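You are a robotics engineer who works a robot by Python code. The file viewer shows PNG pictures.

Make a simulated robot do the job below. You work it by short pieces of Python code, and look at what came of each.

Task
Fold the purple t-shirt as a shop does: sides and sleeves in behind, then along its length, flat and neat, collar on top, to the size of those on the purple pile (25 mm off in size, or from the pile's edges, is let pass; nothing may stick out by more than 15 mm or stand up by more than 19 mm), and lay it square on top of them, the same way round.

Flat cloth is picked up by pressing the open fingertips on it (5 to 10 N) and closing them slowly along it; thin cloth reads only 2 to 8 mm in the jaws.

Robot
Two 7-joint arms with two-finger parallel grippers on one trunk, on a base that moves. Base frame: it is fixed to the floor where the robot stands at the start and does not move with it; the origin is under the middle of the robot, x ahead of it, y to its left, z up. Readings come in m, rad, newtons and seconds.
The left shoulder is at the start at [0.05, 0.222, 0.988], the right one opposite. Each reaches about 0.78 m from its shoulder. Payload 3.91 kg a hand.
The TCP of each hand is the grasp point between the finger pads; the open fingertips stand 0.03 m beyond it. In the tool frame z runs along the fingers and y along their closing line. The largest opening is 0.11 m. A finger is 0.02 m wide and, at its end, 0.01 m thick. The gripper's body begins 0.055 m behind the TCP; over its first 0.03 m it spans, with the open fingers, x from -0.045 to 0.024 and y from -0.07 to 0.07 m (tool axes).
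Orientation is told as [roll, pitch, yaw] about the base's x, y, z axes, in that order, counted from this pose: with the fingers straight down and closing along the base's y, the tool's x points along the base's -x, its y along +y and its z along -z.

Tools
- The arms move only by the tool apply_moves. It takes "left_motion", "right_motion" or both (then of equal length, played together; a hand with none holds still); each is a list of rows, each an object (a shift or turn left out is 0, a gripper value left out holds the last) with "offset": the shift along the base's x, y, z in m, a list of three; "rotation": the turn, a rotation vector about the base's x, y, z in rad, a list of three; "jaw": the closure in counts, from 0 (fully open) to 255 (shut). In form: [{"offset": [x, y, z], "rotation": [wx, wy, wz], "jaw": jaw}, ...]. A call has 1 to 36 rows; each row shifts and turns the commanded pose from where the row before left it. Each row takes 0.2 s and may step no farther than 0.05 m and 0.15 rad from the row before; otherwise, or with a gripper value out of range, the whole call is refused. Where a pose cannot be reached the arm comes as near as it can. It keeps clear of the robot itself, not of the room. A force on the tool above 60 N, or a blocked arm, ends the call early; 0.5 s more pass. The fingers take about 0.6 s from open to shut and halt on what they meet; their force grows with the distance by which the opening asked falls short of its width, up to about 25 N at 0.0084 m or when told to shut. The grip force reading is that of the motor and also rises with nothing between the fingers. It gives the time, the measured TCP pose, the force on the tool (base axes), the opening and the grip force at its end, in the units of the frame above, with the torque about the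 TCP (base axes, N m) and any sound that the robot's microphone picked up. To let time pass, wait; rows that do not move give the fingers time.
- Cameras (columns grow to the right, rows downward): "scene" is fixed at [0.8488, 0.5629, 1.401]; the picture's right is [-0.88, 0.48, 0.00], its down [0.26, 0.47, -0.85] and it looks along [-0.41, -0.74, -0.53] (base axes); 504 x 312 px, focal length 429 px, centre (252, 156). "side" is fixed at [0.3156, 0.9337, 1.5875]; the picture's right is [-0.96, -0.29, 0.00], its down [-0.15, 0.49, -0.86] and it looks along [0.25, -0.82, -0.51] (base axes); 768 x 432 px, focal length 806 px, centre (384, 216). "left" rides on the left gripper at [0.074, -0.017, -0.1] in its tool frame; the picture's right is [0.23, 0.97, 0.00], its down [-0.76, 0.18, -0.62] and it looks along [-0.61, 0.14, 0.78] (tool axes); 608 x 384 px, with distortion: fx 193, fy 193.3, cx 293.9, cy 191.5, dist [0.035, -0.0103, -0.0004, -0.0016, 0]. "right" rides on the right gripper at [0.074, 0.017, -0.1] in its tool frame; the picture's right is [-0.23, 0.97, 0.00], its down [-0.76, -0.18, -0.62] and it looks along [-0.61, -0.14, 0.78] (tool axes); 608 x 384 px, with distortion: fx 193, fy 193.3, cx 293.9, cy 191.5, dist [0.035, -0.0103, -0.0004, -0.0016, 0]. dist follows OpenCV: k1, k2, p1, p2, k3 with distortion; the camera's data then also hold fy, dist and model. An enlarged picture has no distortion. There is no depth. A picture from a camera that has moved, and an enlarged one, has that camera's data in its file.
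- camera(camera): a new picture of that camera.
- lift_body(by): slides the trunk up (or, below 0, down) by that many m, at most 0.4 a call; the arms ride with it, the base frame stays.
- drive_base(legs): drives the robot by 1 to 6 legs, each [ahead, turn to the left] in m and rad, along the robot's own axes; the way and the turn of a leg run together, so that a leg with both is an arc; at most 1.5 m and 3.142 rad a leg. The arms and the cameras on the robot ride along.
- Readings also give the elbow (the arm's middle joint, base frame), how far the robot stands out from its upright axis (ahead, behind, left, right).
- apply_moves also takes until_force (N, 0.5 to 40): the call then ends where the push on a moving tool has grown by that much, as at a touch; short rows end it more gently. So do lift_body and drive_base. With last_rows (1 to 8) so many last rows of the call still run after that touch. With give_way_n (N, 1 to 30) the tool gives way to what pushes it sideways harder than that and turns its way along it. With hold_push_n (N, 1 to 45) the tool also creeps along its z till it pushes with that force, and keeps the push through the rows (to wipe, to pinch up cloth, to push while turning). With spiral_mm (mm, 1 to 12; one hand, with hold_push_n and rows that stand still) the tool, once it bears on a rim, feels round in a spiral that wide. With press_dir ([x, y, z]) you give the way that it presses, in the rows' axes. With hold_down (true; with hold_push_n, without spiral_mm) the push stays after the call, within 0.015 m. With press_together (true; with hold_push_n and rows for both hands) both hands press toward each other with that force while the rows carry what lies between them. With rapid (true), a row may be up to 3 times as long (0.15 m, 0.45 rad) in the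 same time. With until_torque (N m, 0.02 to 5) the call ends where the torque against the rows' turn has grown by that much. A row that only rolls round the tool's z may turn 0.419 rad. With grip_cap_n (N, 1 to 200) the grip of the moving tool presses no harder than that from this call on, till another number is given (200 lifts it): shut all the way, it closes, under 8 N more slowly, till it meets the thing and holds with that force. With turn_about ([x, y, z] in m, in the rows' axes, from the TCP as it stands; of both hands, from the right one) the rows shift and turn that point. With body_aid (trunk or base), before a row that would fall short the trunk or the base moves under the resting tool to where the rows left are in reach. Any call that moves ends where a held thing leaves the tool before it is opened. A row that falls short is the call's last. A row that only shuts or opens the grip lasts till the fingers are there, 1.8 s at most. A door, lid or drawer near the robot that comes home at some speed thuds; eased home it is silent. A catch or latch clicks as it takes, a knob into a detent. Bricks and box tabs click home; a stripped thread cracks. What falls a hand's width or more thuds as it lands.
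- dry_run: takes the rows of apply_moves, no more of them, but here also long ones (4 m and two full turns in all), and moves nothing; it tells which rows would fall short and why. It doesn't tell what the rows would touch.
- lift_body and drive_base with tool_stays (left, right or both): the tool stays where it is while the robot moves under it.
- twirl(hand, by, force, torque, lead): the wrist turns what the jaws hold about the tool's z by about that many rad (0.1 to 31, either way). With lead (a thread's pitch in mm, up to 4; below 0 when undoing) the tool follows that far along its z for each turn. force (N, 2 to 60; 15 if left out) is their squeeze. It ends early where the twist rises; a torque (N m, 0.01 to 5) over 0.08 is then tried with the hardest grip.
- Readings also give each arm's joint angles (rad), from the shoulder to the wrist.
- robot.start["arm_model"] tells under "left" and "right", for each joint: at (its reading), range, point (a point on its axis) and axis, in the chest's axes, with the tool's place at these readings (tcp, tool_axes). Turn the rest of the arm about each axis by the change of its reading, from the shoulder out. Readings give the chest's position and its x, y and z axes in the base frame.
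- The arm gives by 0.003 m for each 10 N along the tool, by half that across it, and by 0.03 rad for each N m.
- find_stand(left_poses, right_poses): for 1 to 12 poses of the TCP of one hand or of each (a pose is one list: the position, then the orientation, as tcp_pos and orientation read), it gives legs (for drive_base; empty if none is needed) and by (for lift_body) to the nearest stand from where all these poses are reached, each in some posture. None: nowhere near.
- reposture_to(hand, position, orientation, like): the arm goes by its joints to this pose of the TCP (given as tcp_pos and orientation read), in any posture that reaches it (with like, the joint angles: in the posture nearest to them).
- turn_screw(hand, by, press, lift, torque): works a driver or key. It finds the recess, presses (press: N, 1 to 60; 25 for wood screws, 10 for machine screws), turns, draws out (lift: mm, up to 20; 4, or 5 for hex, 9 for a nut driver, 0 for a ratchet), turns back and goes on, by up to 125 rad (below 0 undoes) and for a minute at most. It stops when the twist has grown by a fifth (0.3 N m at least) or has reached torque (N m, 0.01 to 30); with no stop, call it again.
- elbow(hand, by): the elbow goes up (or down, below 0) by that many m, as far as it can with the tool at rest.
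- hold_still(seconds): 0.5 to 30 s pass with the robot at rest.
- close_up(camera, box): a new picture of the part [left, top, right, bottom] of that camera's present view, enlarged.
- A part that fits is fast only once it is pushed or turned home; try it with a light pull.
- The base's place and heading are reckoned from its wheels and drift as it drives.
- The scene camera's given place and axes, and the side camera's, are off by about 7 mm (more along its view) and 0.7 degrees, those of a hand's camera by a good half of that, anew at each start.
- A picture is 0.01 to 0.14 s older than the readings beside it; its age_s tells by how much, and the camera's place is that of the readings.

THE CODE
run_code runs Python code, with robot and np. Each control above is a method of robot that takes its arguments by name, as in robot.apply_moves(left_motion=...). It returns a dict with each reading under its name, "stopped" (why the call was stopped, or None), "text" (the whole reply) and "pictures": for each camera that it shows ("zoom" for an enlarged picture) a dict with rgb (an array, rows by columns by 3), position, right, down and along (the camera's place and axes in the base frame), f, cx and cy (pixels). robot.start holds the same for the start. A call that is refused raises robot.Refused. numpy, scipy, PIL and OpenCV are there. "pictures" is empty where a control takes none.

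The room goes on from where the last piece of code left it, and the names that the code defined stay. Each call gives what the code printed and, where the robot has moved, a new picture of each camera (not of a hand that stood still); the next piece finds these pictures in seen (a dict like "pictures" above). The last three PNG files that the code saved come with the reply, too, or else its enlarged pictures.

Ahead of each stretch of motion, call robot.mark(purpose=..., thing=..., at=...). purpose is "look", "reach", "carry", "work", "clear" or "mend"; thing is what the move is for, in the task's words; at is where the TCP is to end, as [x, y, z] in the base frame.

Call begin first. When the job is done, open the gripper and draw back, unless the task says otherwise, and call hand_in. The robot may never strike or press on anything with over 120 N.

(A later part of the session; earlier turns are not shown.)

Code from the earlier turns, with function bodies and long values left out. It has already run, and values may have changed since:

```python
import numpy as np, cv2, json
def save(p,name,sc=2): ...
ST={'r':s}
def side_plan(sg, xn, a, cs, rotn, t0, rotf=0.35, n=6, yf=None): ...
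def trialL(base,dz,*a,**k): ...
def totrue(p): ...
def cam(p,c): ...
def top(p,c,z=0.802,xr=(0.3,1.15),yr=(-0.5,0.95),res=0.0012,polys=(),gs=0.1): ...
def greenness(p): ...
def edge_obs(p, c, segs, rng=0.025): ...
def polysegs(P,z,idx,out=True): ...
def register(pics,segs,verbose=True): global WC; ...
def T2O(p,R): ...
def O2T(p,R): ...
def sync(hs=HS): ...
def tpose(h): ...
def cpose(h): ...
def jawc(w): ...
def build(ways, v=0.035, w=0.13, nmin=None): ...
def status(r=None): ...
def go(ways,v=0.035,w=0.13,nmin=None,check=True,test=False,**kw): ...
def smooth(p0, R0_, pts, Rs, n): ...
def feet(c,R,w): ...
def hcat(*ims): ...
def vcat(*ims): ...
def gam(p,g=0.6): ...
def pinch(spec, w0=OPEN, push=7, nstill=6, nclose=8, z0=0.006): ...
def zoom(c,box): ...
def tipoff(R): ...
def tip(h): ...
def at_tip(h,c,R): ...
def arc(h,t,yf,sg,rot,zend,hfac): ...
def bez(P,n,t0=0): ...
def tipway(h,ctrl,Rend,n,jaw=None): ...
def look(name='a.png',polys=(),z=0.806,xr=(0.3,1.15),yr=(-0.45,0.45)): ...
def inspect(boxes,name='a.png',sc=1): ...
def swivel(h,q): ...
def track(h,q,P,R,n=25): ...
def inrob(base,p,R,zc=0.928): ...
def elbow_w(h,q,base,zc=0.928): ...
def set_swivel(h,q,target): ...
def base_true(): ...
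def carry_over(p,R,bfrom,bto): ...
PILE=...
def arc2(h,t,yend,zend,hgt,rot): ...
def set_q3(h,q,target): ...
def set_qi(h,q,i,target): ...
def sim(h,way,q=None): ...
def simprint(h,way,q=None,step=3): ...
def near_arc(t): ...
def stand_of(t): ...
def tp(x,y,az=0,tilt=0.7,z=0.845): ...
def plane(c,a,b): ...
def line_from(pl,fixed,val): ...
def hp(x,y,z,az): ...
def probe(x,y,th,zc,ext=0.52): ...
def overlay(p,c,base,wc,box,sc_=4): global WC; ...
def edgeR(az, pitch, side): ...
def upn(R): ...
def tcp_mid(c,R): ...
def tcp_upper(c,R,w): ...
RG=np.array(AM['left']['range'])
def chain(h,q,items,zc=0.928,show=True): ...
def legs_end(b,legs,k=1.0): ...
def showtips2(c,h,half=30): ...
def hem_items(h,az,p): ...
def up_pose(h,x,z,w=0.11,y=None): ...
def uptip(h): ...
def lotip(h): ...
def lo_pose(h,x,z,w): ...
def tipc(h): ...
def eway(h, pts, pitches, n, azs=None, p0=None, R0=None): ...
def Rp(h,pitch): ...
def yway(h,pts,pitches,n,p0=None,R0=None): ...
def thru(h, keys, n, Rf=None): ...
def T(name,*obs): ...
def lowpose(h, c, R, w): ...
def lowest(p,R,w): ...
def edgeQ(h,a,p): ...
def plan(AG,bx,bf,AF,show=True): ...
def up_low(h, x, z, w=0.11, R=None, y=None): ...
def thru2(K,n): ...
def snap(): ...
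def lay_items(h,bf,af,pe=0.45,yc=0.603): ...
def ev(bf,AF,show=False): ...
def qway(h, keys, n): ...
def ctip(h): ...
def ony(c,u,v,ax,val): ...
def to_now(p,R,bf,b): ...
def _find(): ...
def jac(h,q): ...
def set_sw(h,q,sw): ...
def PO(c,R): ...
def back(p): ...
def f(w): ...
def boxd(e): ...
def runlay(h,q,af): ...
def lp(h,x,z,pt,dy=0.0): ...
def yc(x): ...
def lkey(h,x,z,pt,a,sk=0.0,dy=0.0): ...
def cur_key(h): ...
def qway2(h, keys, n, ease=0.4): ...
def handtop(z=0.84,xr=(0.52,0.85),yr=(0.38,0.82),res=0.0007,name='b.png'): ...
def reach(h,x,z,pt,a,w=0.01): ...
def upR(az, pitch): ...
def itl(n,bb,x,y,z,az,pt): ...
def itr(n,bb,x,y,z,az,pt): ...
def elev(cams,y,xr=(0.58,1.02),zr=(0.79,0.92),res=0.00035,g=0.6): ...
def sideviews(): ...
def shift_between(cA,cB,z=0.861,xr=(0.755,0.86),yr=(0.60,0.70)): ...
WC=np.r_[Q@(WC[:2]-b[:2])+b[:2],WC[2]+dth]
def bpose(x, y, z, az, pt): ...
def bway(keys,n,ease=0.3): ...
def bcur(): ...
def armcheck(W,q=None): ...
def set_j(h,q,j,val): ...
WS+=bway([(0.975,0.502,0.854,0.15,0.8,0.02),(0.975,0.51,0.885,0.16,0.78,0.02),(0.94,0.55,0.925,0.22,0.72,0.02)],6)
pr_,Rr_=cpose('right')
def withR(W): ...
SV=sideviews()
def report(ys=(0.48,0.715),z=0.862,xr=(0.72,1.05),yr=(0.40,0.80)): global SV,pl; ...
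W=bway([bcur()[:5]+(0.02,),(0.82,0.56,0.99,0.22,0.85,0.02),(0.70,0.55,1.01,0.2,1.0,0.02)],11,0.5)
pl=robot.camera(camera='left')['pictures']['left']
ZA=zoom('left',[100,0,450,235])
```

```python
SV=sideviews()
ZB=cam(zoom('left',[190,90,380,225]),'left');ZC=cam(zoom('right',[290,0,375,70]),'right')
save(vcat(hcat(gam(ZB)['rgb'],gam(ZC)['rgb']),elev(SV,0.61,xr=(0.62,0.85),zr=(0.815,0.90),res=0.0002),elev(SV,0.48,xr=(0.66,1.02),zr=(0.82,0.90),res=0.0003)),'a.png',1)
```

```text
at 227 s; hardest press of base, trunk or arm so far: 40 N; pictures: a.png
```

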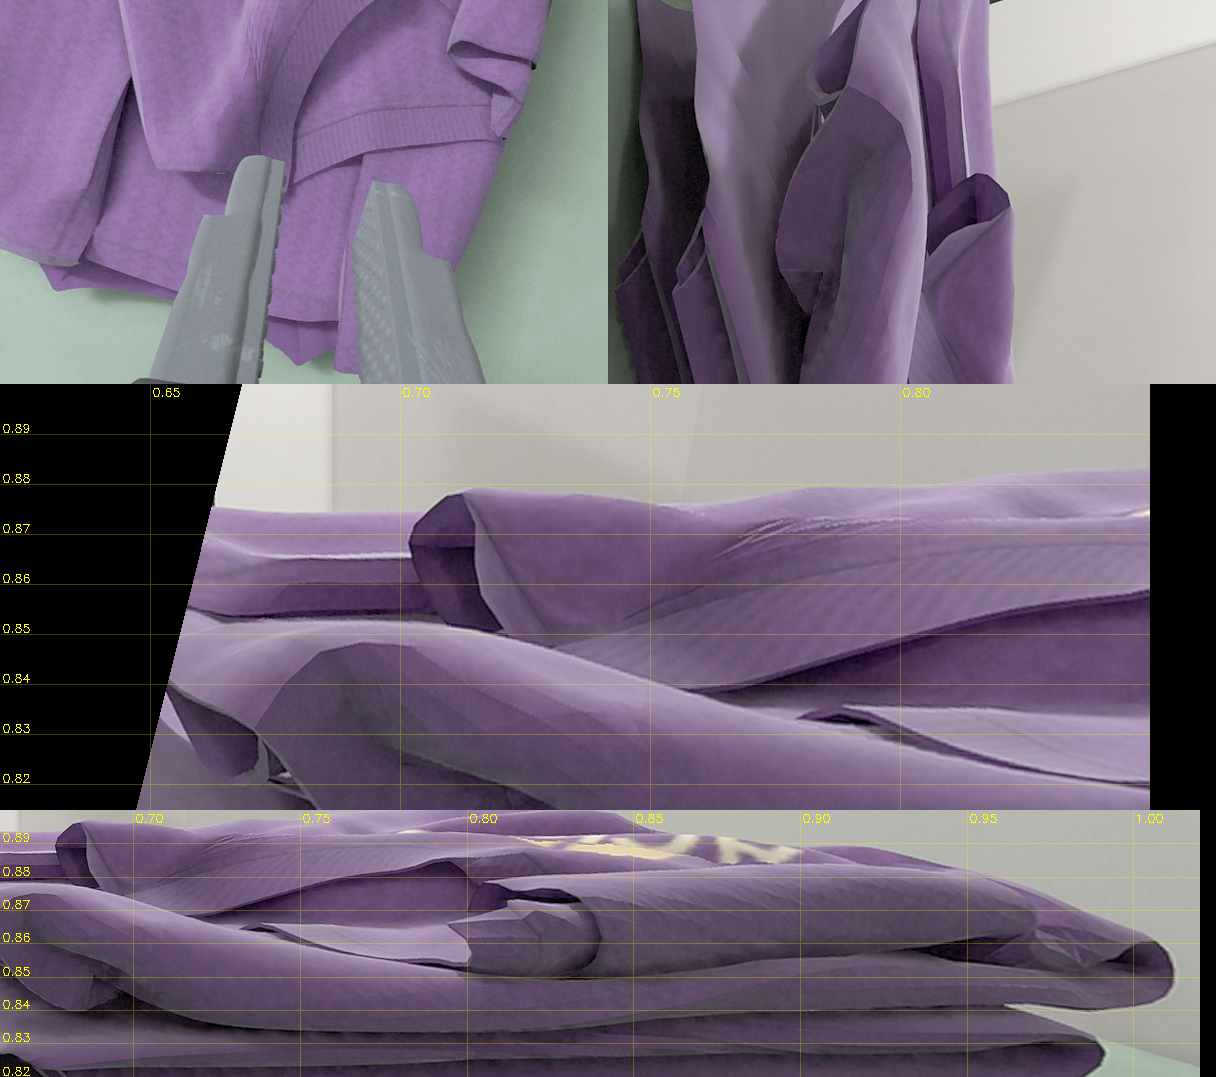

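```python
def bcur():
    p,R=cpose('left');c=p+0.03*R[:,2]-0.01*R[:,0];z=R[:,2]
    return (*c,np.arctan2(z[1],z[0]),-np.arcsin(z[2]),round(ST['r']['left_gripper_width'],3))
az,pt=0.08,1.1
WA=bway([bcur(),(0.79,0.49,0.95,0.1,1.07,0.036),(0.843,0.468,0.895,az,pt,0.036)],10,0.5)
WB=bway([(0.843,0.468,0.895,az,pt,0.036),(0.846,0.468,0.858,az,pt,0.036)],4)
WCc=bway([(0.846,0.468,0.858,az,pt,0.0),(0.835,0.469,0.875,az,pt,0.0),(0.69,0.472,0.875,az,pt-0.1,0.0)],14)
q=armcheck(WA);q=armcheck(WB,q);q=armcheck(WCc,q);simprint('left',[x[:2] for x in WA+WB+WCc],step=5)
robot.mark(purpose='mend',thing='right shoulder of the folded purple t-shirt',at=[float(x) for x in WB[-1][0]])
r=go({'left':WA})
SV=sideviews();pl=robot.camera(camera='left')['pictures']['left']
save(vcat(elev(SV,0.465,xr=(0.7,1.02),zr=(0.82,0.92),res=0.0003),top(pl,'left',0.87,(0.76,1.05),(0.40,0.66),0.0005,(PILE,),0.02)),'a.png',1)
```

```text
over shirt 0.091 elbow over table 0.116 box 0.260 err 0.0001 margin 0.11
over shirt 0.072 elbow over table 0.117 box 0.338 err 0.0000 margin 0.54
over shirt 0.084 elbow over table 0.056 box 0.208 err 0.0000 margin 0.38
   [ 2.37  1.34 -1.63  1.53 -1.68  1.82  0.43] e0.0000 elbow [0.432 0.575 0.989] sw -26 rob [0.11 0.51 0.06]
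   [ 2.15  1.17 -1.72  1.38 -1.63  1.56  0.43] e0.0000 elbow [0.48  0.548 0.998] sw -10 rob [0.16 0.49 0.07]
   [ 2.04  1.16 -1.76  1.36 -1.64  1.42  0.44] e0.0000 elbow [0.491 0.544 0.986] sw -4 rob [0.17 0.49 0.06]
   [ 2.08  1.23 -1.75  1.48 -1.65  1.47  0.48] e0.0000 elbow [0.471 0.558 0.982] sw -7 rob [0.15 0.5  0.05]
   [ 2.15  1.43 -1.72  1.78 -1.69  1.54  0.57] e0.0000 elbow [0.423 0.584 0.957] sw -12 rob [0.1  0.51 0.03]
   [ 2.21  1.66 -1.66  2.08 -1.7   1.63  0.63] e0.0000 elbow [0.37  0.599 0.922] sw -20 rob [ 0.05  0.52 -0.01]
t 229.6 stopped None chest [0.239, 0.0972, 0.9269]
left tcp [0.8384 0.4675 0.9261] err [ 0.1 -0.1 -0.2] 0.01 F [-2.3, 0.4, -0.9] w 0.0356 0.1 elbow [0.493, 0.544, 0.997] q [2.091, 1.121, -1.747, 1.307, -1.614, 1.491, 0.415]
right tcp [0.6961 0.23   0.8921] err [ 0.  -0.1  0. ] 0.0 F [0.5, 3.6, 3.7] w 0.1098 0.1 elbow [0.515, -0.156, 1.067] q [2.096, 0.003, -2.143, 1.475, -2.377, -0.389, -0.284]
["left joints allow a turn about the tool's z of: [3.316, -2.443]", 'hardest press of base, trunk or arm so far: 40 N', 'stops so far: 3']
at 230 s; hardest press of base, trunk or arm so far: 40 N; pictures: scene, left, side, a.png
```

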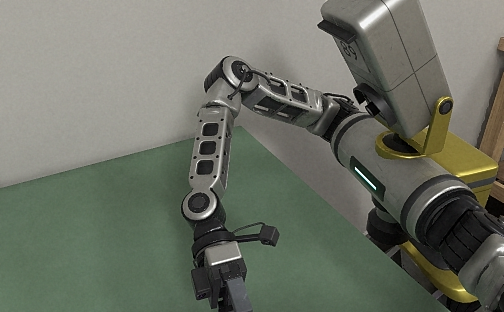

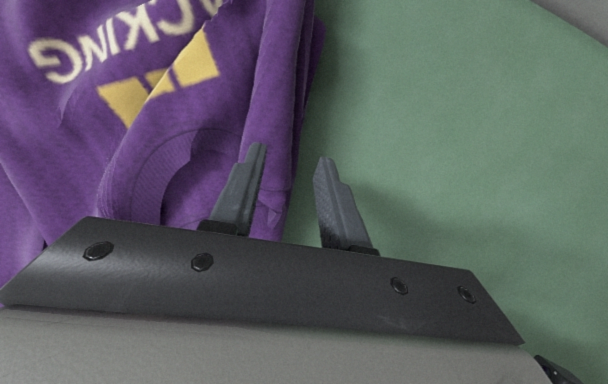

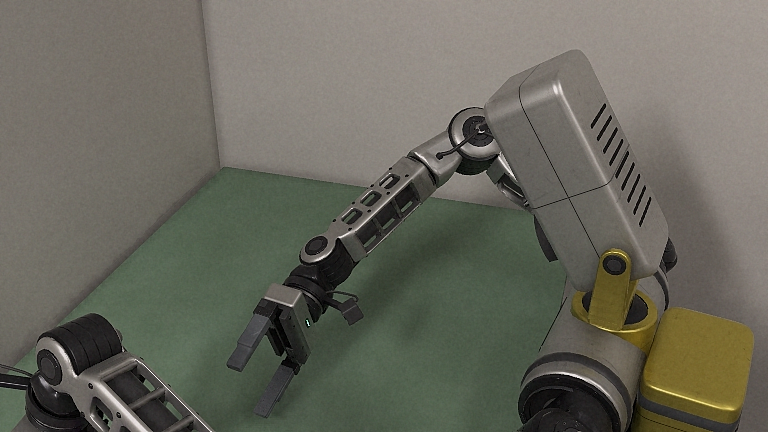

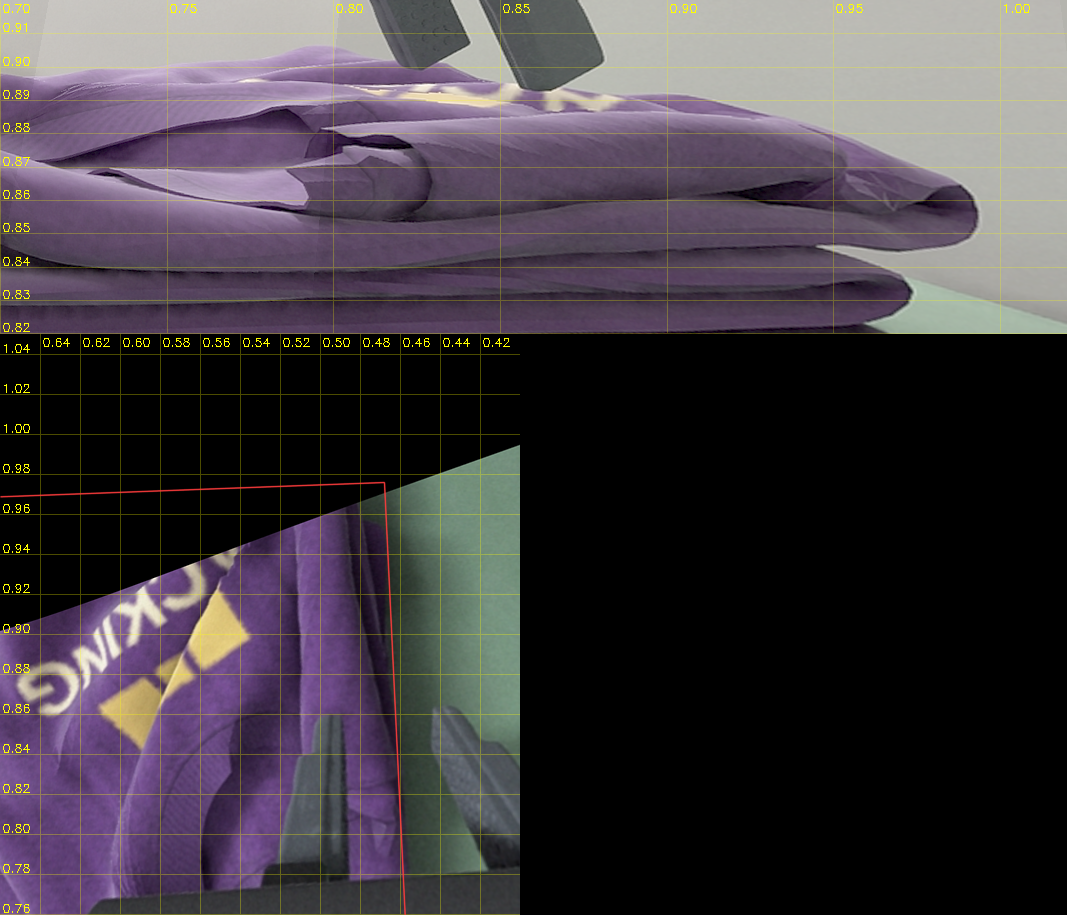

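```python
WB=bway([bcur()[:5]+(0.036,),(0.846,0.474,0.878,az,pt,0.036),(0.847,0.475,0.860,az,pt,0.036)],5)
p,R,_=WB[-1];WB+=[(p,R,jawc(w)) for w in (0.028,0.02,0.012,0.0,0.0,0.0)]
r=go({'left':WB})
SV=sideviews();pl=robot.camera(camera='left')['pictures']['left']
save(vcat(elev(SV,0.47,xr=(0.7,1.02),zr=(0.82,0.92),res=0.0003),gam(zoom('left',[200,70,380,240]))['rgb']),'a.png',1)
```

```text
t 233.5 stopped None chest [0.2389, 0.0973, 0.9269]
left tcp [0.8422 0.4748 0.8914] err [-0.1  0.1  0.1] 0.008 F [-1.0, -1.5, 0.3] w 0.0054 24.9 elbow [0.489, 0.55, 0.984] q [2.025, 1.161, -1.758, 1.342, -1.635, 1.412, 0.421]
right tcp [0.6961 0.23   0.8921] err [ 0.  -0.1  0. ] 0.0 F [0.5, 3.6, 3.6] w 0.1098 0.0 elbow [0.515, -0.156, 1.067] q [2.096, 0.003, -2.143, 1.475, -2.377, -0.389, -0.284]
["left joints allow a turn about the tool's z of: [3.316, -2.443]", 'hardest press of base, trunk or arm so far: 40 N', 'stops so far: 3']
at 234 s; hardest press of base, trunk or arm so far: 40 N; pictures: scene, left, side, a.png
```

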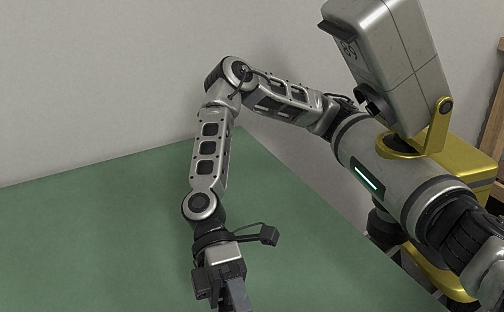

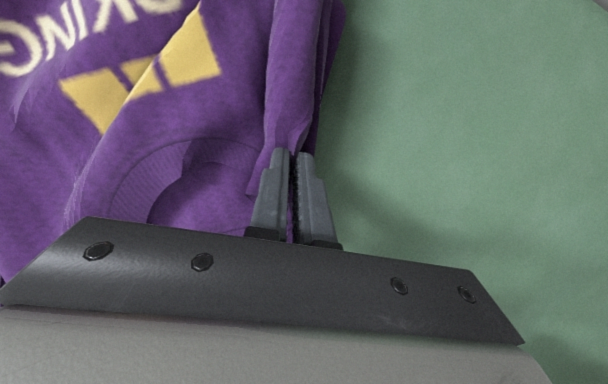

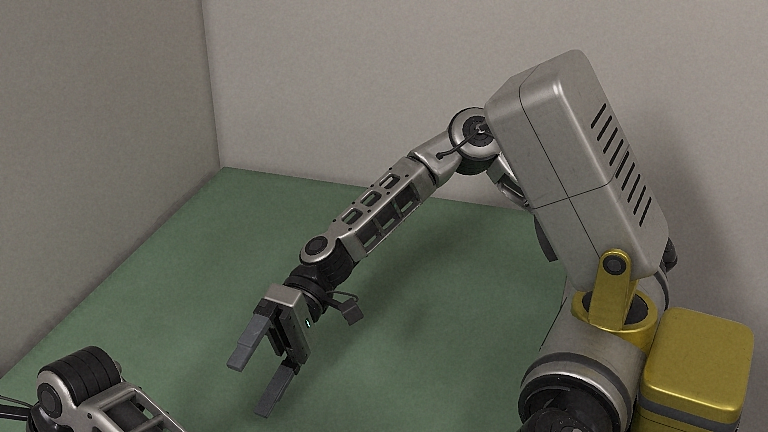

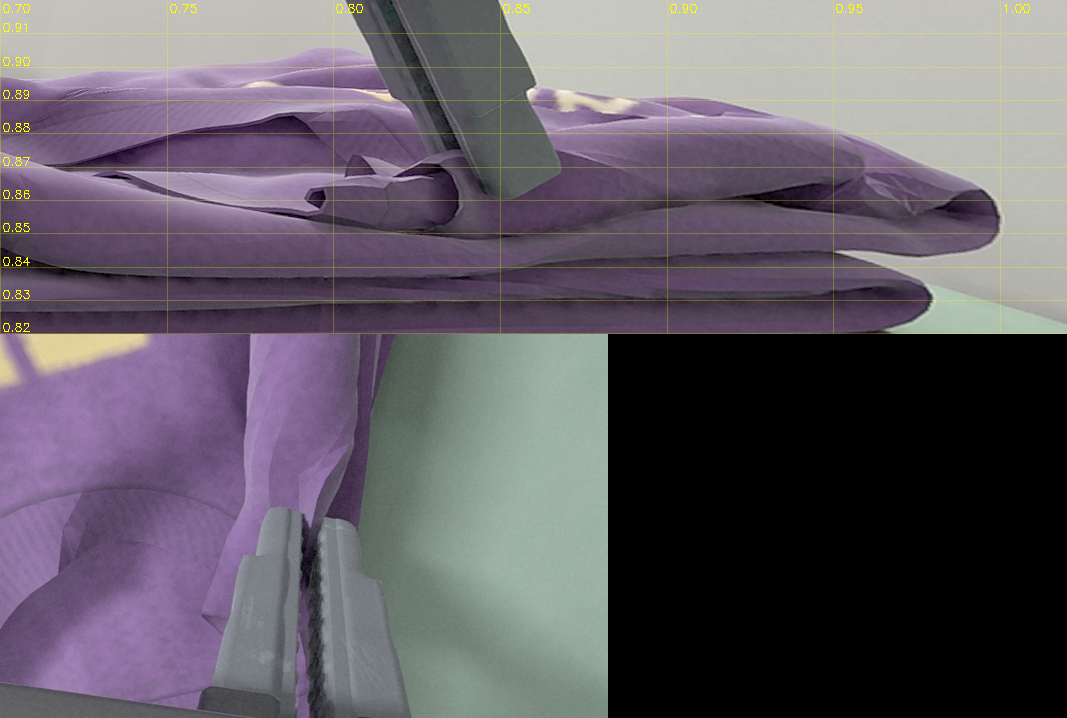

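```python
W=bway([bcur()[:5]+(0.0,),(0.835,0.474,0.885,az,pt,0.0),(0.79,0.472,0.893,az,pt-0.02,0.0),(0.725,0.470,0.893,az,pt-0.06,0.0)],14)
armcheck(W)
robot.mark(purpose='mend',thing='right shoulder of the folded purple t-shirt',at=[float(x) for x in W[-1][0]])
r=go({'left':W})
def rep2(y=0.47,z=0.865,xr=(0.6,1.05),yr=(0.40,0.78)):
    global SV,pl
    SV=sideviews();pl=robot.camera(camera='left')['pictures']['left']
    save(vcat(elev(SV,y,zr=(0.81,0.92)),top(gam(pl,0.7),'left',z,xr,yr,0.0007,(PILE,),0.05)),'a.png',1)
rep2()
```

```text
over shirt 0.077 elbow over table 0.083 box 0.244 err 0.0000 margin 0.38
t 236.9 stopped None chest [0.239, 0.0973, 0.9269]
left tcp [0.7184 0.4696 0.9241] err [-0.   0.1  0.2] 0.01 F [0.1, 0.7, -0.9] w 0.005 24.3 elbow [0.404, 0.5949, 0.948] q [2.166, 1.504, -1.628, 1.887, -1.665, 1.637, 0.592]
right tcp [0.6962 0.23   0.892 ] err [ 0.1 -0.1 -0.1] 0.0 F [0.1, 3.6, 4.0] w 0.1098 0.0 elbow [0.515, -0.156, 1.067] q [2.096, 0.003, -2.143, 1.475, -2.377, -0.389, -0.284]
["left joints allow a turn about the tool's z of: [3.491, -2.269]", 'hardest press of base, trunk or arm so far: 40 N', 'stops so far: 3']
at 237 s; hardest press of base, trunk or arm so far: 40 N; pictures: scene, left, side, a.png
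```

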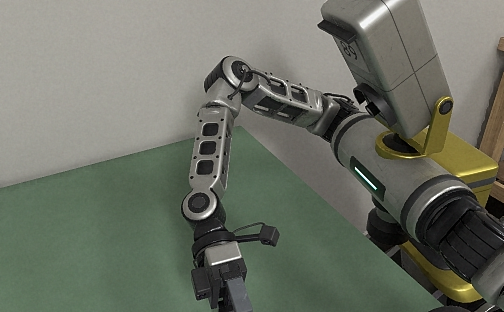

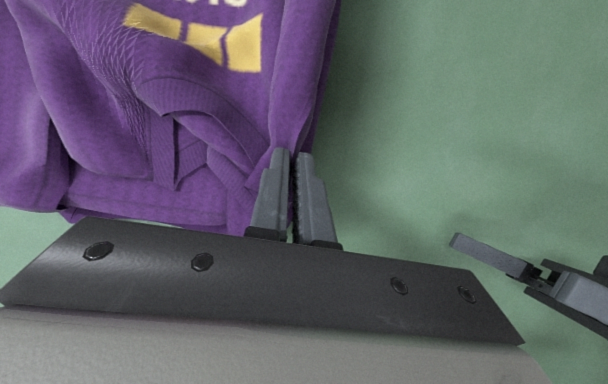

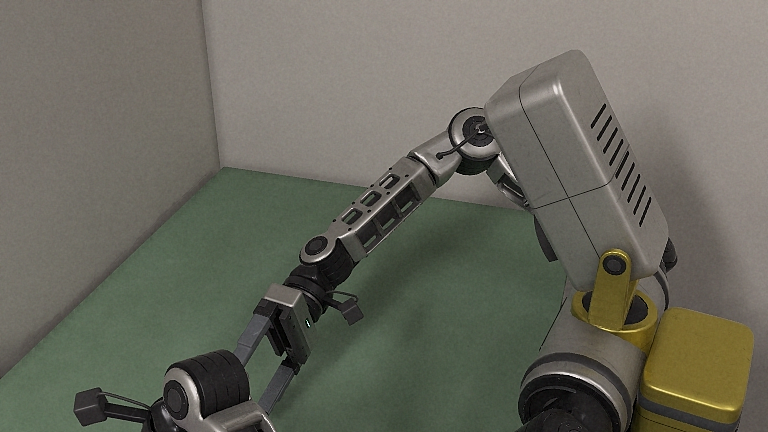

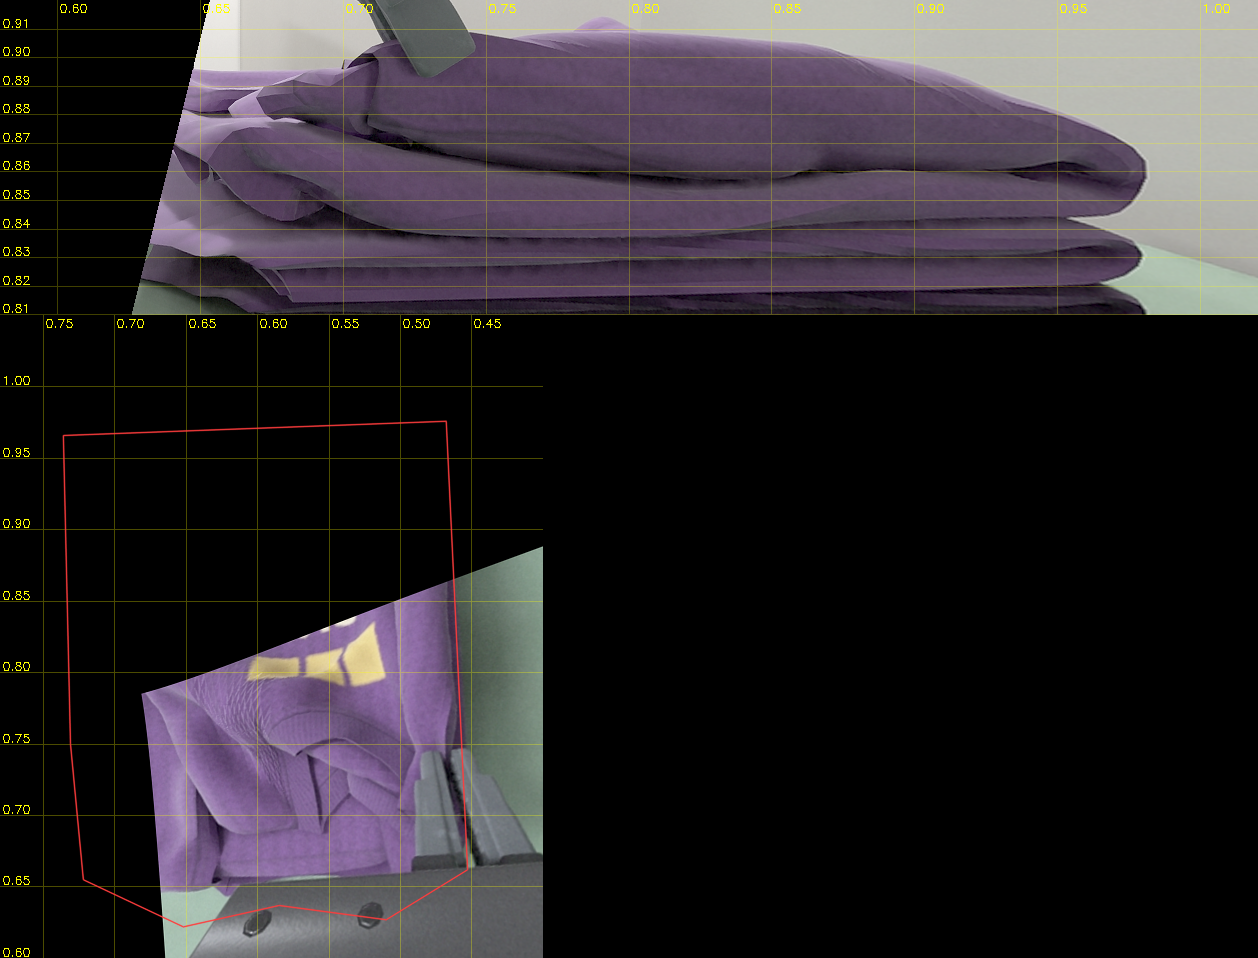

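```python
W=bway([bcur()[:5]+(0.0,),(0.697,0.468,0.889,az,1.02,0.0),(0.685,0.467,0.876,az,1.0,0.0)],7)
p,R,_=W[-1];W+=[(p,R,jawc(0.016)),(p,R,jawc(0.024))]
W+=bway([(0.685,0.467,0.876,az,1.0,0.024),(0.678,0.468,0.91,az,0.98,0.026),(0.655,0.52,0.945,0.25,0.85,0.028),(0.64,0.575,0.94,0.4,0.7,0.028)],11,0.5)
armcheck(W)
robot.mark(purpose='mend',thing='right shoulder of the folded purple t-shirt',at=[float(x) for x in p])
r=go({'left':W})
rep2()
```

```text
over shirt 0.126 elbow over table 0.011 box 0.155 err 0.0000 margin 0.19
t 246.4 stopped None chest [0.239, 0.0973, 0.9271]
left tcp [0.624  0.5686 0.9668] err [-0.8 -0.  -0.2] 0.006 F [-2.3, -1.0, -1.8] w 0.0274 0.0 elbow [0.316, 0.602, 0.875] q [2.356, 1.892, -1.485, 2.155, -1.937, 1.747, 0.6]
right tcp [0.6961 0.23   0.8921] err [ 0.  -0.1  0. ] 0.0 F [1.0, 3.2, 3.8] w 0.1098 0.1 elbow [0.515, -0.156, 1.067] q [2.096, 0.002, -2.145, 1.475, -2.374, -0.391, -0.286]
["left joints allow a turn about the tool's z of: [3.665, -2.443]", 'hardest press of base, trunk or arm so far: 40 N', 'stops so far: 3']
at 246 s; hardest press of base, trunk or arm so far: 40 N; pictures: scene, left, side, a.png
```

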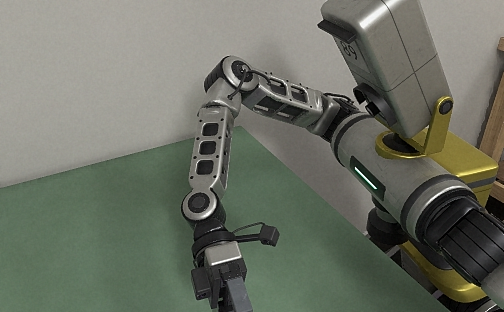

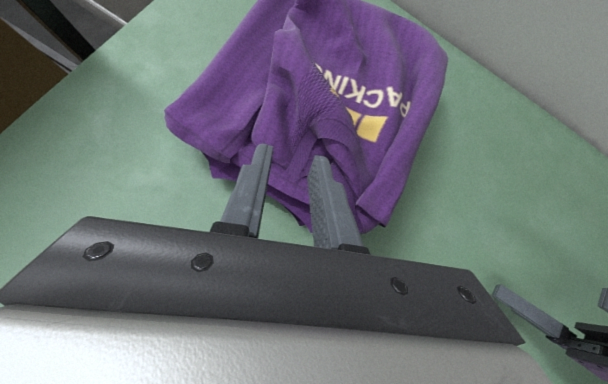

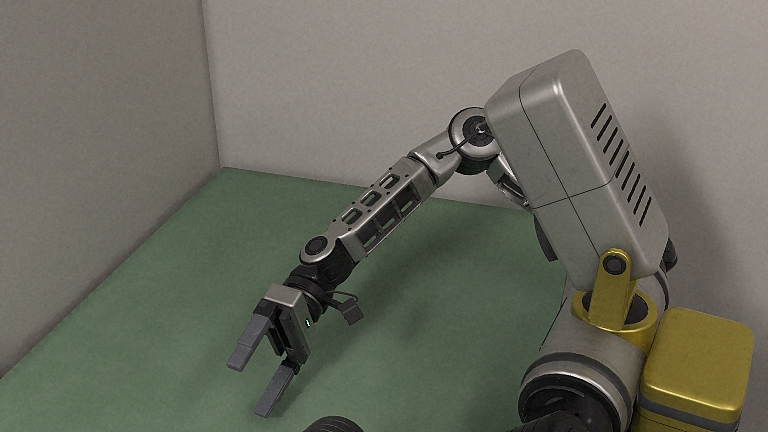

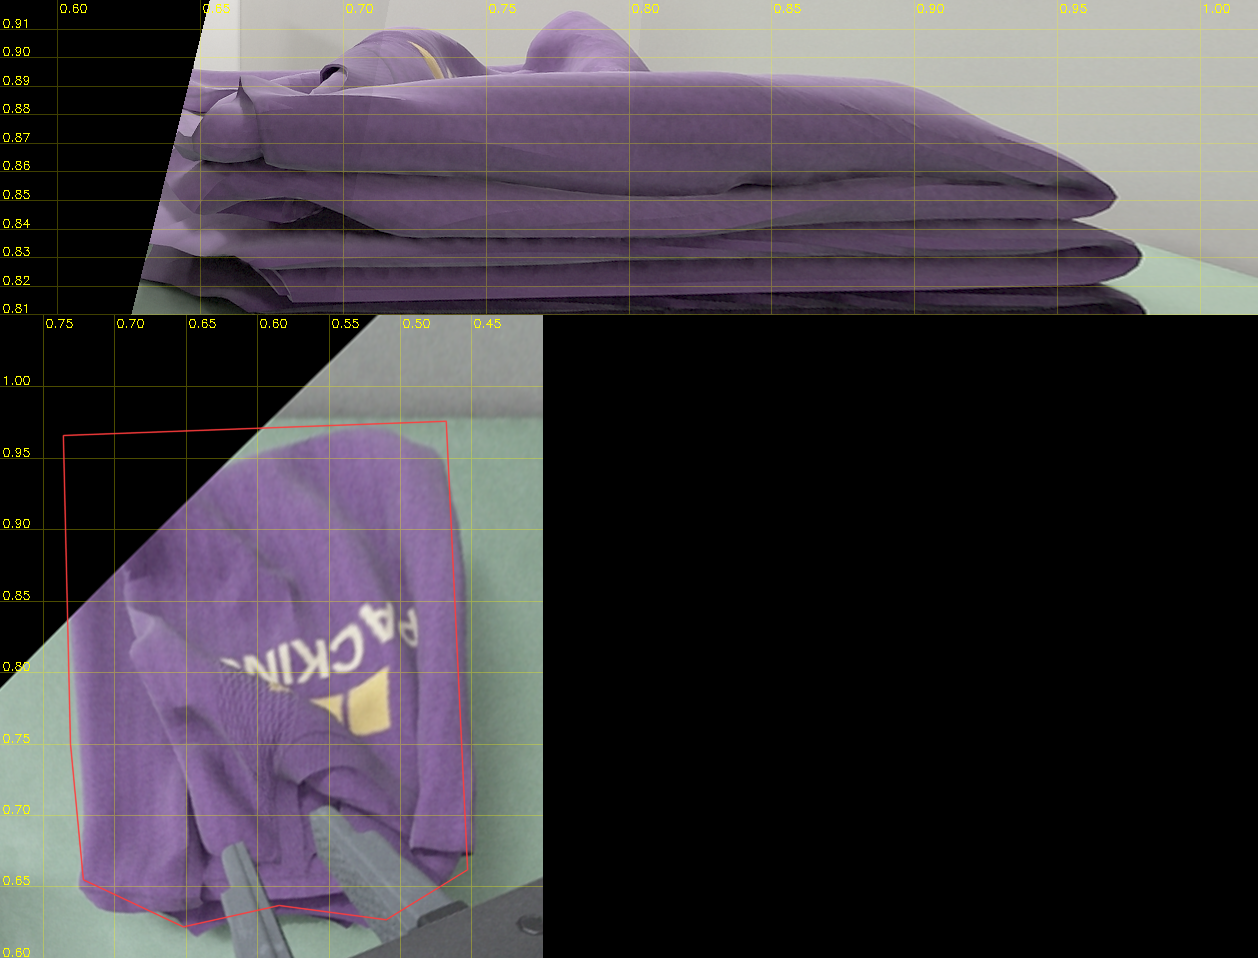

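```python
ZB=cam(zoom('left',[190,60,380,230]),'left');ZD=cam(zoom('left',[150,0,460,240]),'left')
save(vcat(hcat(gam(ZB)['rgb'],gam(ZD)['rgb']),hcat(top(gam(zoom('left',[190,60,380,230])),'left',0.868,(0.62,0.82),(0.52,0.74),0.0004,(),0.02),elev(SV,0.62,xr=(0.64,0.98),zr=(0.84,0.93),res=0.0005))),'a.png',1)
```

```text
at 246 s; hardest press of base, trunk or arm so far: 40 N; pictures: a.png
```

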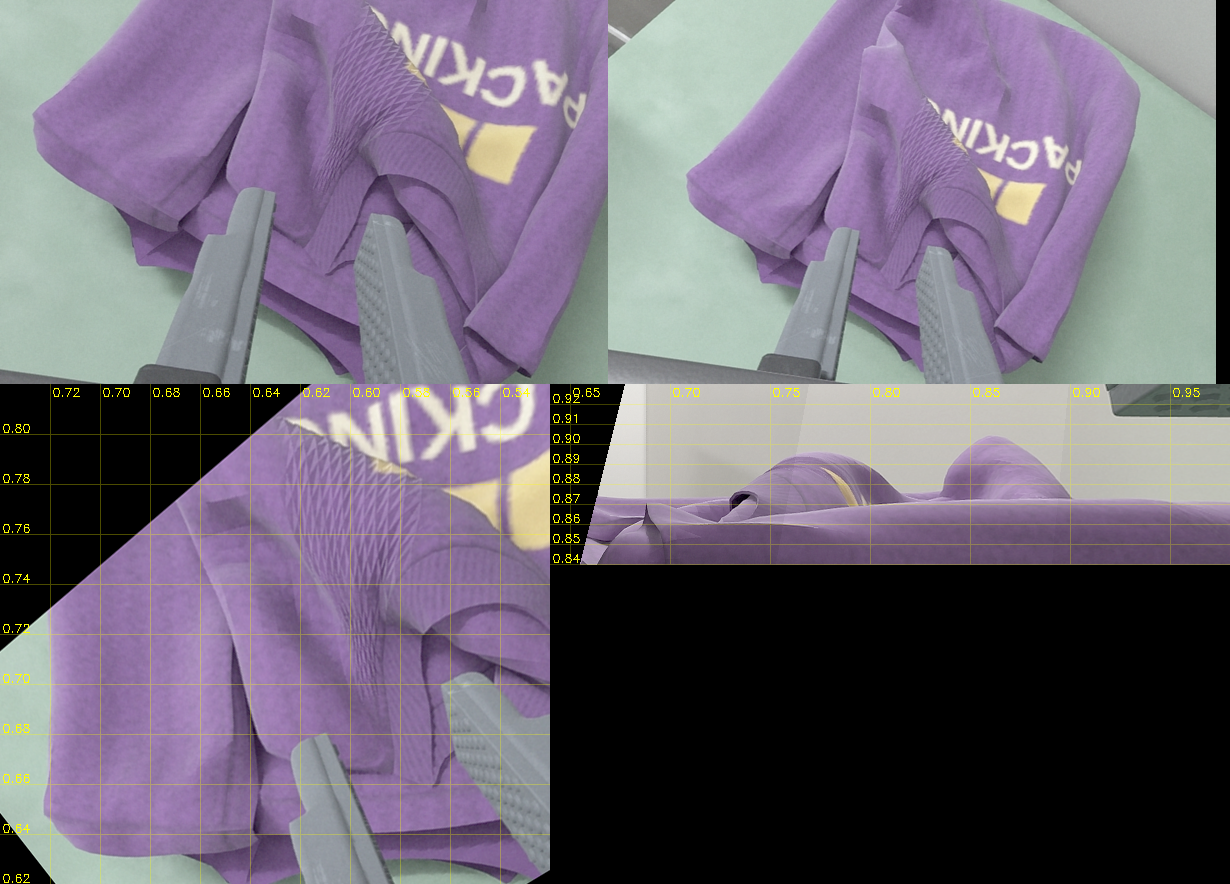

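```python
b,zc=base_true();q0=np.array(ST['r']['left_joint angles'])
def showL(q,items):
    for n,bb,k in items:
        p,R=bpose(*k);q,e=track('left',q,*inrob(bb,p,R,zc),n=12);el=elbow_w('left',q,bb,zc)
        print('  %-8s'%n,q.round(2),'e%.3f marg %.2f'%(e,np.minimum(q-RG[:,0],RG[:,1]-q).min()),el.round(3),'box %.3f'%boxd(el))
    return q
for hd in (0.42,0.5):
    B=lambda t:np.r_[b[:2],t];k0=(0.70,0.62,0.925,0.3,1.05)
    showL(q0,[('pre',b,k0)]+[('turn',B(t),k0) for t in (0.05,0.25,hd)]+[('pinch',B(hd),(0.688,0.62,0.85,0.3,1.1)),('lift',B(hd),(0.68,0.66,0.91,0.2,1.0)),('out',B(hd),(0.665,0.715,0.91,0.15,0.92)),('down',B(hd),(0.665,0.715,0.865,0.15,0.95))])
    chain('right',np.array(ST['r']['right_joint angles']),[itr('turn',B(t),0.70,0.258,0.882,1.42,0.35) for t in (0.15,hd)]+[itr('pre',B(hd),0.69,0.46,0.93,1.35,1.0),itr('pinch',B(hd),0.69,0.50,0.87,1.35,1.0),itr('out',B(hd),0.68,0.465,0.87,1.4,0.8)])
```

```text
pre      [ 2.27  1.6  -1.57  1.56 -1.81  1.79  0.32] e0.000 marg 0.22 [0.383 0.597 0.935] box 0.221
  turn     [ 2.15  1.28 -1.65  1.43 -1.67  1.58  0.37] e0.000 marg 0.43 [0.35  0.602 0.983] box 0.188
  turn     [ 2.04  0.95 -1.65  1.24 -1.58  1.46  0.34] e0.000 marg 0.55 [0.337 0.587 1.012] box 0.179
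  turn     [ 1.97  0.65 -1.62  1.02 -1.53  1.4   0.26] e0.000 marg 0.61 [0.333 0.561 1.024] box 0.186
  pinch    [ 1.87  0.74 -1.66  1.18 -1.56  1.31  0.32] e0.000 marg 0.70 [0.318 0.579 0.994] box 0.165
  lift     [ 1.93  0.78 -1.6   1.05 -1.5   1.33  0.06] e0.000 marg 0.68 [0.305 0.582 1.006] box 0.152
  out      [ 1.89  0.84 -1.55  0.93 -1.44  1.27 -0.17] e0.000 marg 0.74 [0.29  0.591 0.995] box 0.135
  down     [ 1.82  0.87 -1.57  0.99 -1.45  1.21 -0.16] e0.000 marg 0.80 [0.286 0.596 0.978] box 0.129
  turn      [ 2.13  0.46 -2.17  1.82 -2.36 -0.15 -0.4 ] e0.000 marg 0.40 elbow [ 0.57 -0.2   1.06] sw 33
  turn      [ 2.25  0.85 -2.28  2.08 -2.38  0.02 -0.45] e0.000 marg 0.28 elbow [ 0.61 -0.22  1.05] sw 25
  pre       [ 2.51 -0.21 -2.54  1.24 -2.83 -0.63  0.96] e0.076 marg 0.03 elbow [0.51 0.05 1.15] sw 78
  pinch     [ 2.37 -0.28 -2.54  1.19 -2.83 -0.51  0.92] e0.082 marg 0.03 elbow [0.53 0.08 1.12] sw 75
  out       [ 2.4  -0.21 -2.54  1.31 -2.83 -0.39  0.82] e0.018 marg 0.03 elbow [0.53 0.06 1.13] sw 74
  pre      [ 2.27  1.6  -1.57  1.56 -1.81  1.79  0.32] e0.000 marg 0.22 [0.383 0.597 0.935] box 0.221
  turn     [ 2.15  1.28 -1.65  1.43 -1.67  1.58  0.37] e0.000 marg 0.43 [0.35  0.602 0.983] box 0.188
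  turn     [ 2.04  0.95 -1.65  1.24 -1.58  1.46  0.34] e0.000 marg 0.55 [0.337 0.587 1.012] box 0.179
  turn     [ 1.95  0.5  -1.61  0.88 -1.5   1.38  0.19] e0.000 marg 0.63 [0.335 0.544 1.026] box 0.196
  pinch    [ 1.85  0.6  -1.65  1.06 -1.53  1.3   0.27] e0.000 marg 0.71 [0.319 0.564 0.996] box 0.172
  lift     [ 1.9   0.63 -1.58  0.92 -1.47  1.31  0.01] e0.000 marg 0.69 [0.307 0.567 1.01 ] box 0.160
  out      [ 1.87  0.68 -1.53  0.79 -1.42  1.26 -0.23] e0.000 marg 0.74 [0.295 0.576 0.999] box 0.146
  down     [ 1.79  0.71 -1.54  0.86 -1.43  1.2  -0.21] e0.000 marg 0.80 [0.291 0.582 0.98 ] box 0.139
  turn      [ 2.13  0.46 -2.17  1.82 -2.36 -0.15 -0.4 ] e0.000 marg 0.40 elbow [ 0.57 -0.2   1.06] sw 33
  turn      [ 2.34  0.96 -2.38  2.16 -2.38  0.06 -0.46] e0.000 marg 0.19 elbow [ 0.62 -0.22  1.04] sw 23
  pre       [ 2.52 -0.1  -2.54  1.35 -2.83 -0.54  0.92] e0.092 marg 0.03 elbow [0.53 0.05 1.16] sw 73
  pinch     [ 2.36 -0.16 -2.54  1.29 -2.83 -0.43  0.88] e0.092 marg 0.03 elbow [0.55 0.08 1.12] sw 71
  out       [ 2.4  -0.12 -2.54  1.36 -2.83 -0.37  1.09] e0.031 marg 0.03 elbow [0.55 0.06 1.13] sw 71
at 246 s; hardest press of base, trunk or arm so far: 40 N; pictures: none, as the robot has not moved
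```

```python
import inspect as _insp
print(status())
print(WC)
```

```text
t 246.4 stopped None chest [0.239, 0.0973, 0.9271]
left tcp [0.624  0.5686 0.9668] err [-0.8 -0.  -0.2] 0.006 F [-2.3, -1.0, -1.8] w 0.0274 0.0 elbow [0.316, 0.602, 0.875] q [2.356, 1.892, -1.485, 2.155, -1.937, 1.747, 0.6]
right tcp [0.6961 0.23   0.8921] err [ 0.  -0.1  0. ] 0.0 F [1.0, 3.2, 3.8] w 0.1098 0.1 elbow [0.515, -0.156, 1.067] q [2.096, 0.002, -2.145, 1.475, -2.374, -0.391, -0.286]
["left joints allow a turn about the tool's z of: [3.665, -2.443]", 'hardest press of base, trunk or arm so far: 40 N', 'stops so far: 3']
None
[-0.00330107 -0.00122817 -0.00831131]
at 246 s; hardest press of base, trunk or arm so far: 40 N; pictures: none, as the robot has not moved
```

```python
report(ys=(0.48,0.62),z=0.87,xr=(0.6,1.05),yr=(0.40,0.80))
ps=robot.camera(camera='side')['pictures']['side'];pq=robot.camera(camera='scene')['pictures']['scene'];pl=robot.camera(camera='left')['pictures']['left'];pr=robot.camera(camera='right')['pictures']['right']
save(vcat(hcat(gam(pl,0.7)['rgb'] if isinstance(gam(pl,0.7),dict) else gam(pl,0.7),pr['rgb']),hcat(ps['rgb'],pq['rgb'])),'b.png',1)
```

```text
at 246 s; hardest press of base, trunk or arm so far: 40 N; pictures: a.png, b.png
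```

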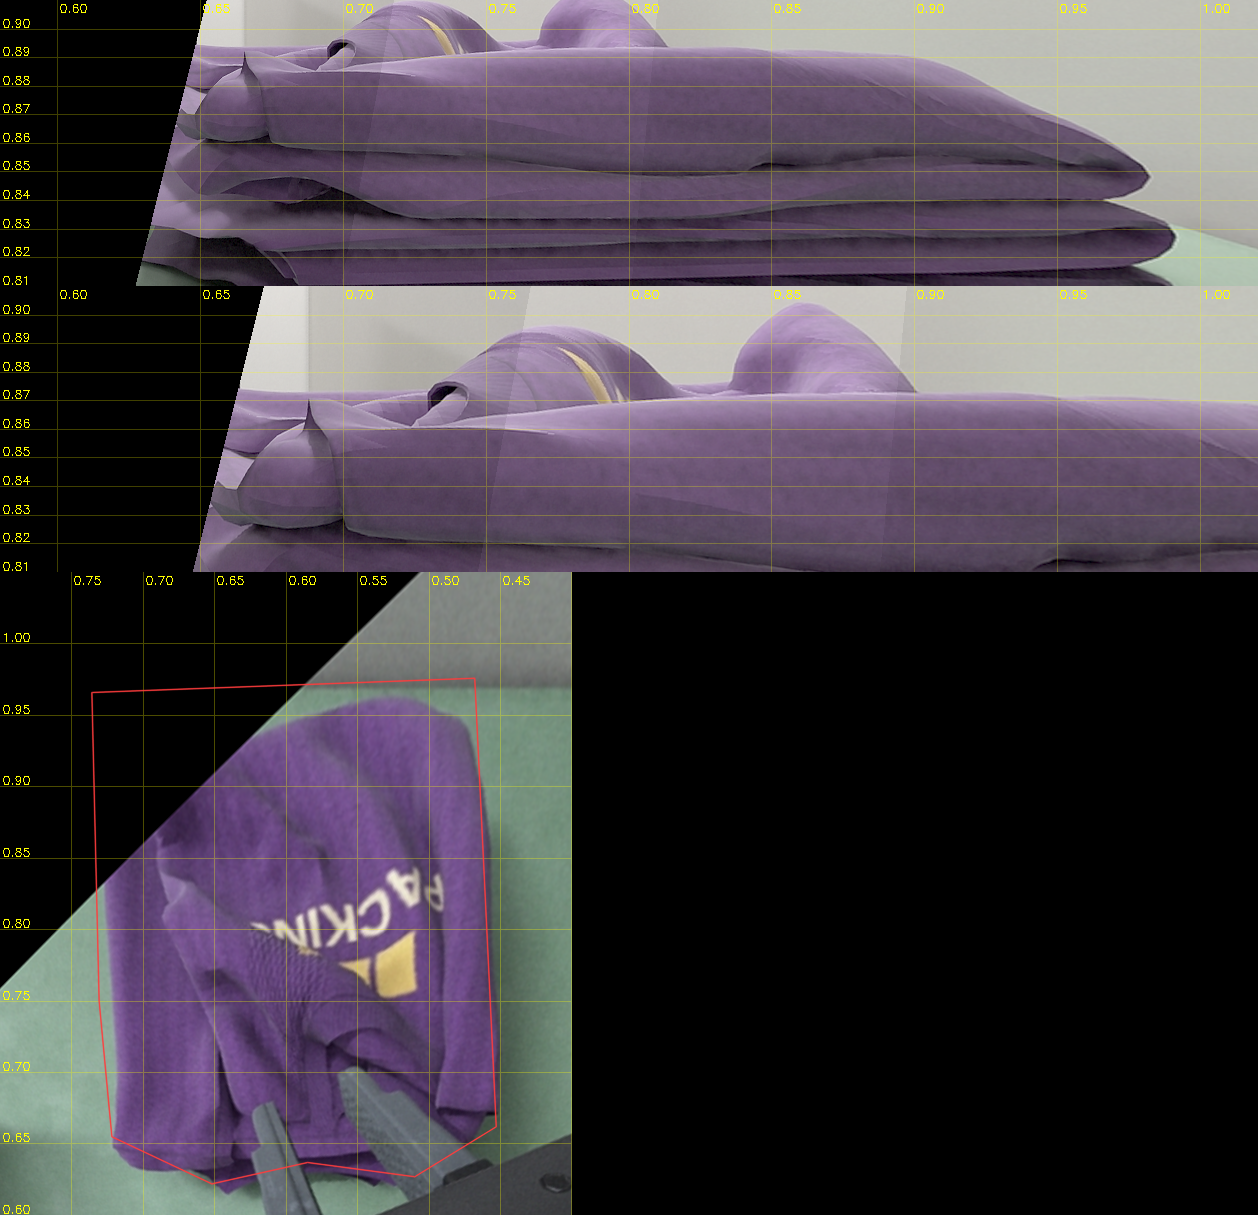

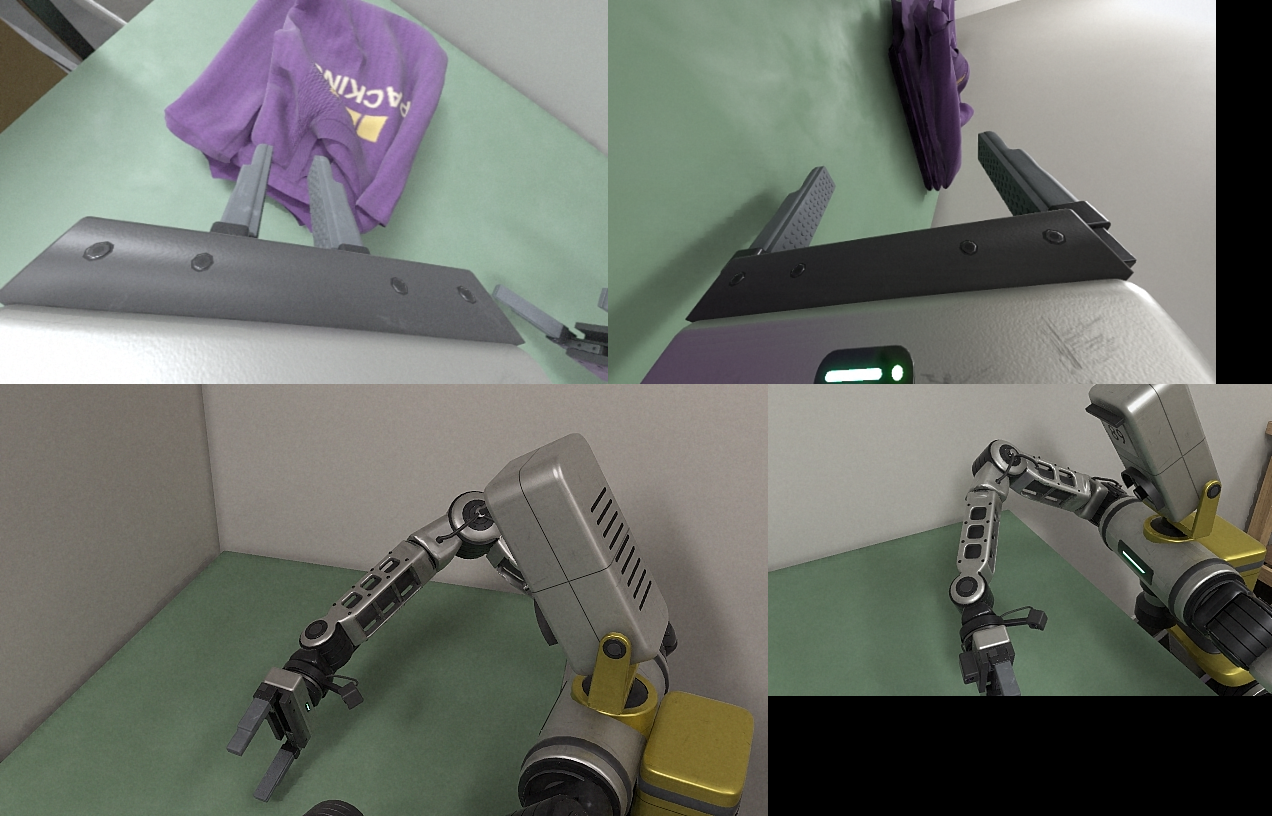

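```python
z1=zoom('left',[150,60,330,200]);z2=zoom('left',[290,80,450,240]);z3=zoom('left',[160,0,460,200])
def G(p,g=0.8):
    return ((p['rgb']/255.)**g*255).astype(np.uint8)
print(z1['rgb'].shape,z2['rgb'].shape,z3['rgb'].shape)
save(vcat(hcat(G(z1),G(z2)),G(z3)),'a.png',1)
```

```text
(384, 608, 3) (384, 608, 3) (384, 608, 3)
at 246 s; hardest press of base, trunk or arm so far: 40 N; pictures: a.png
```

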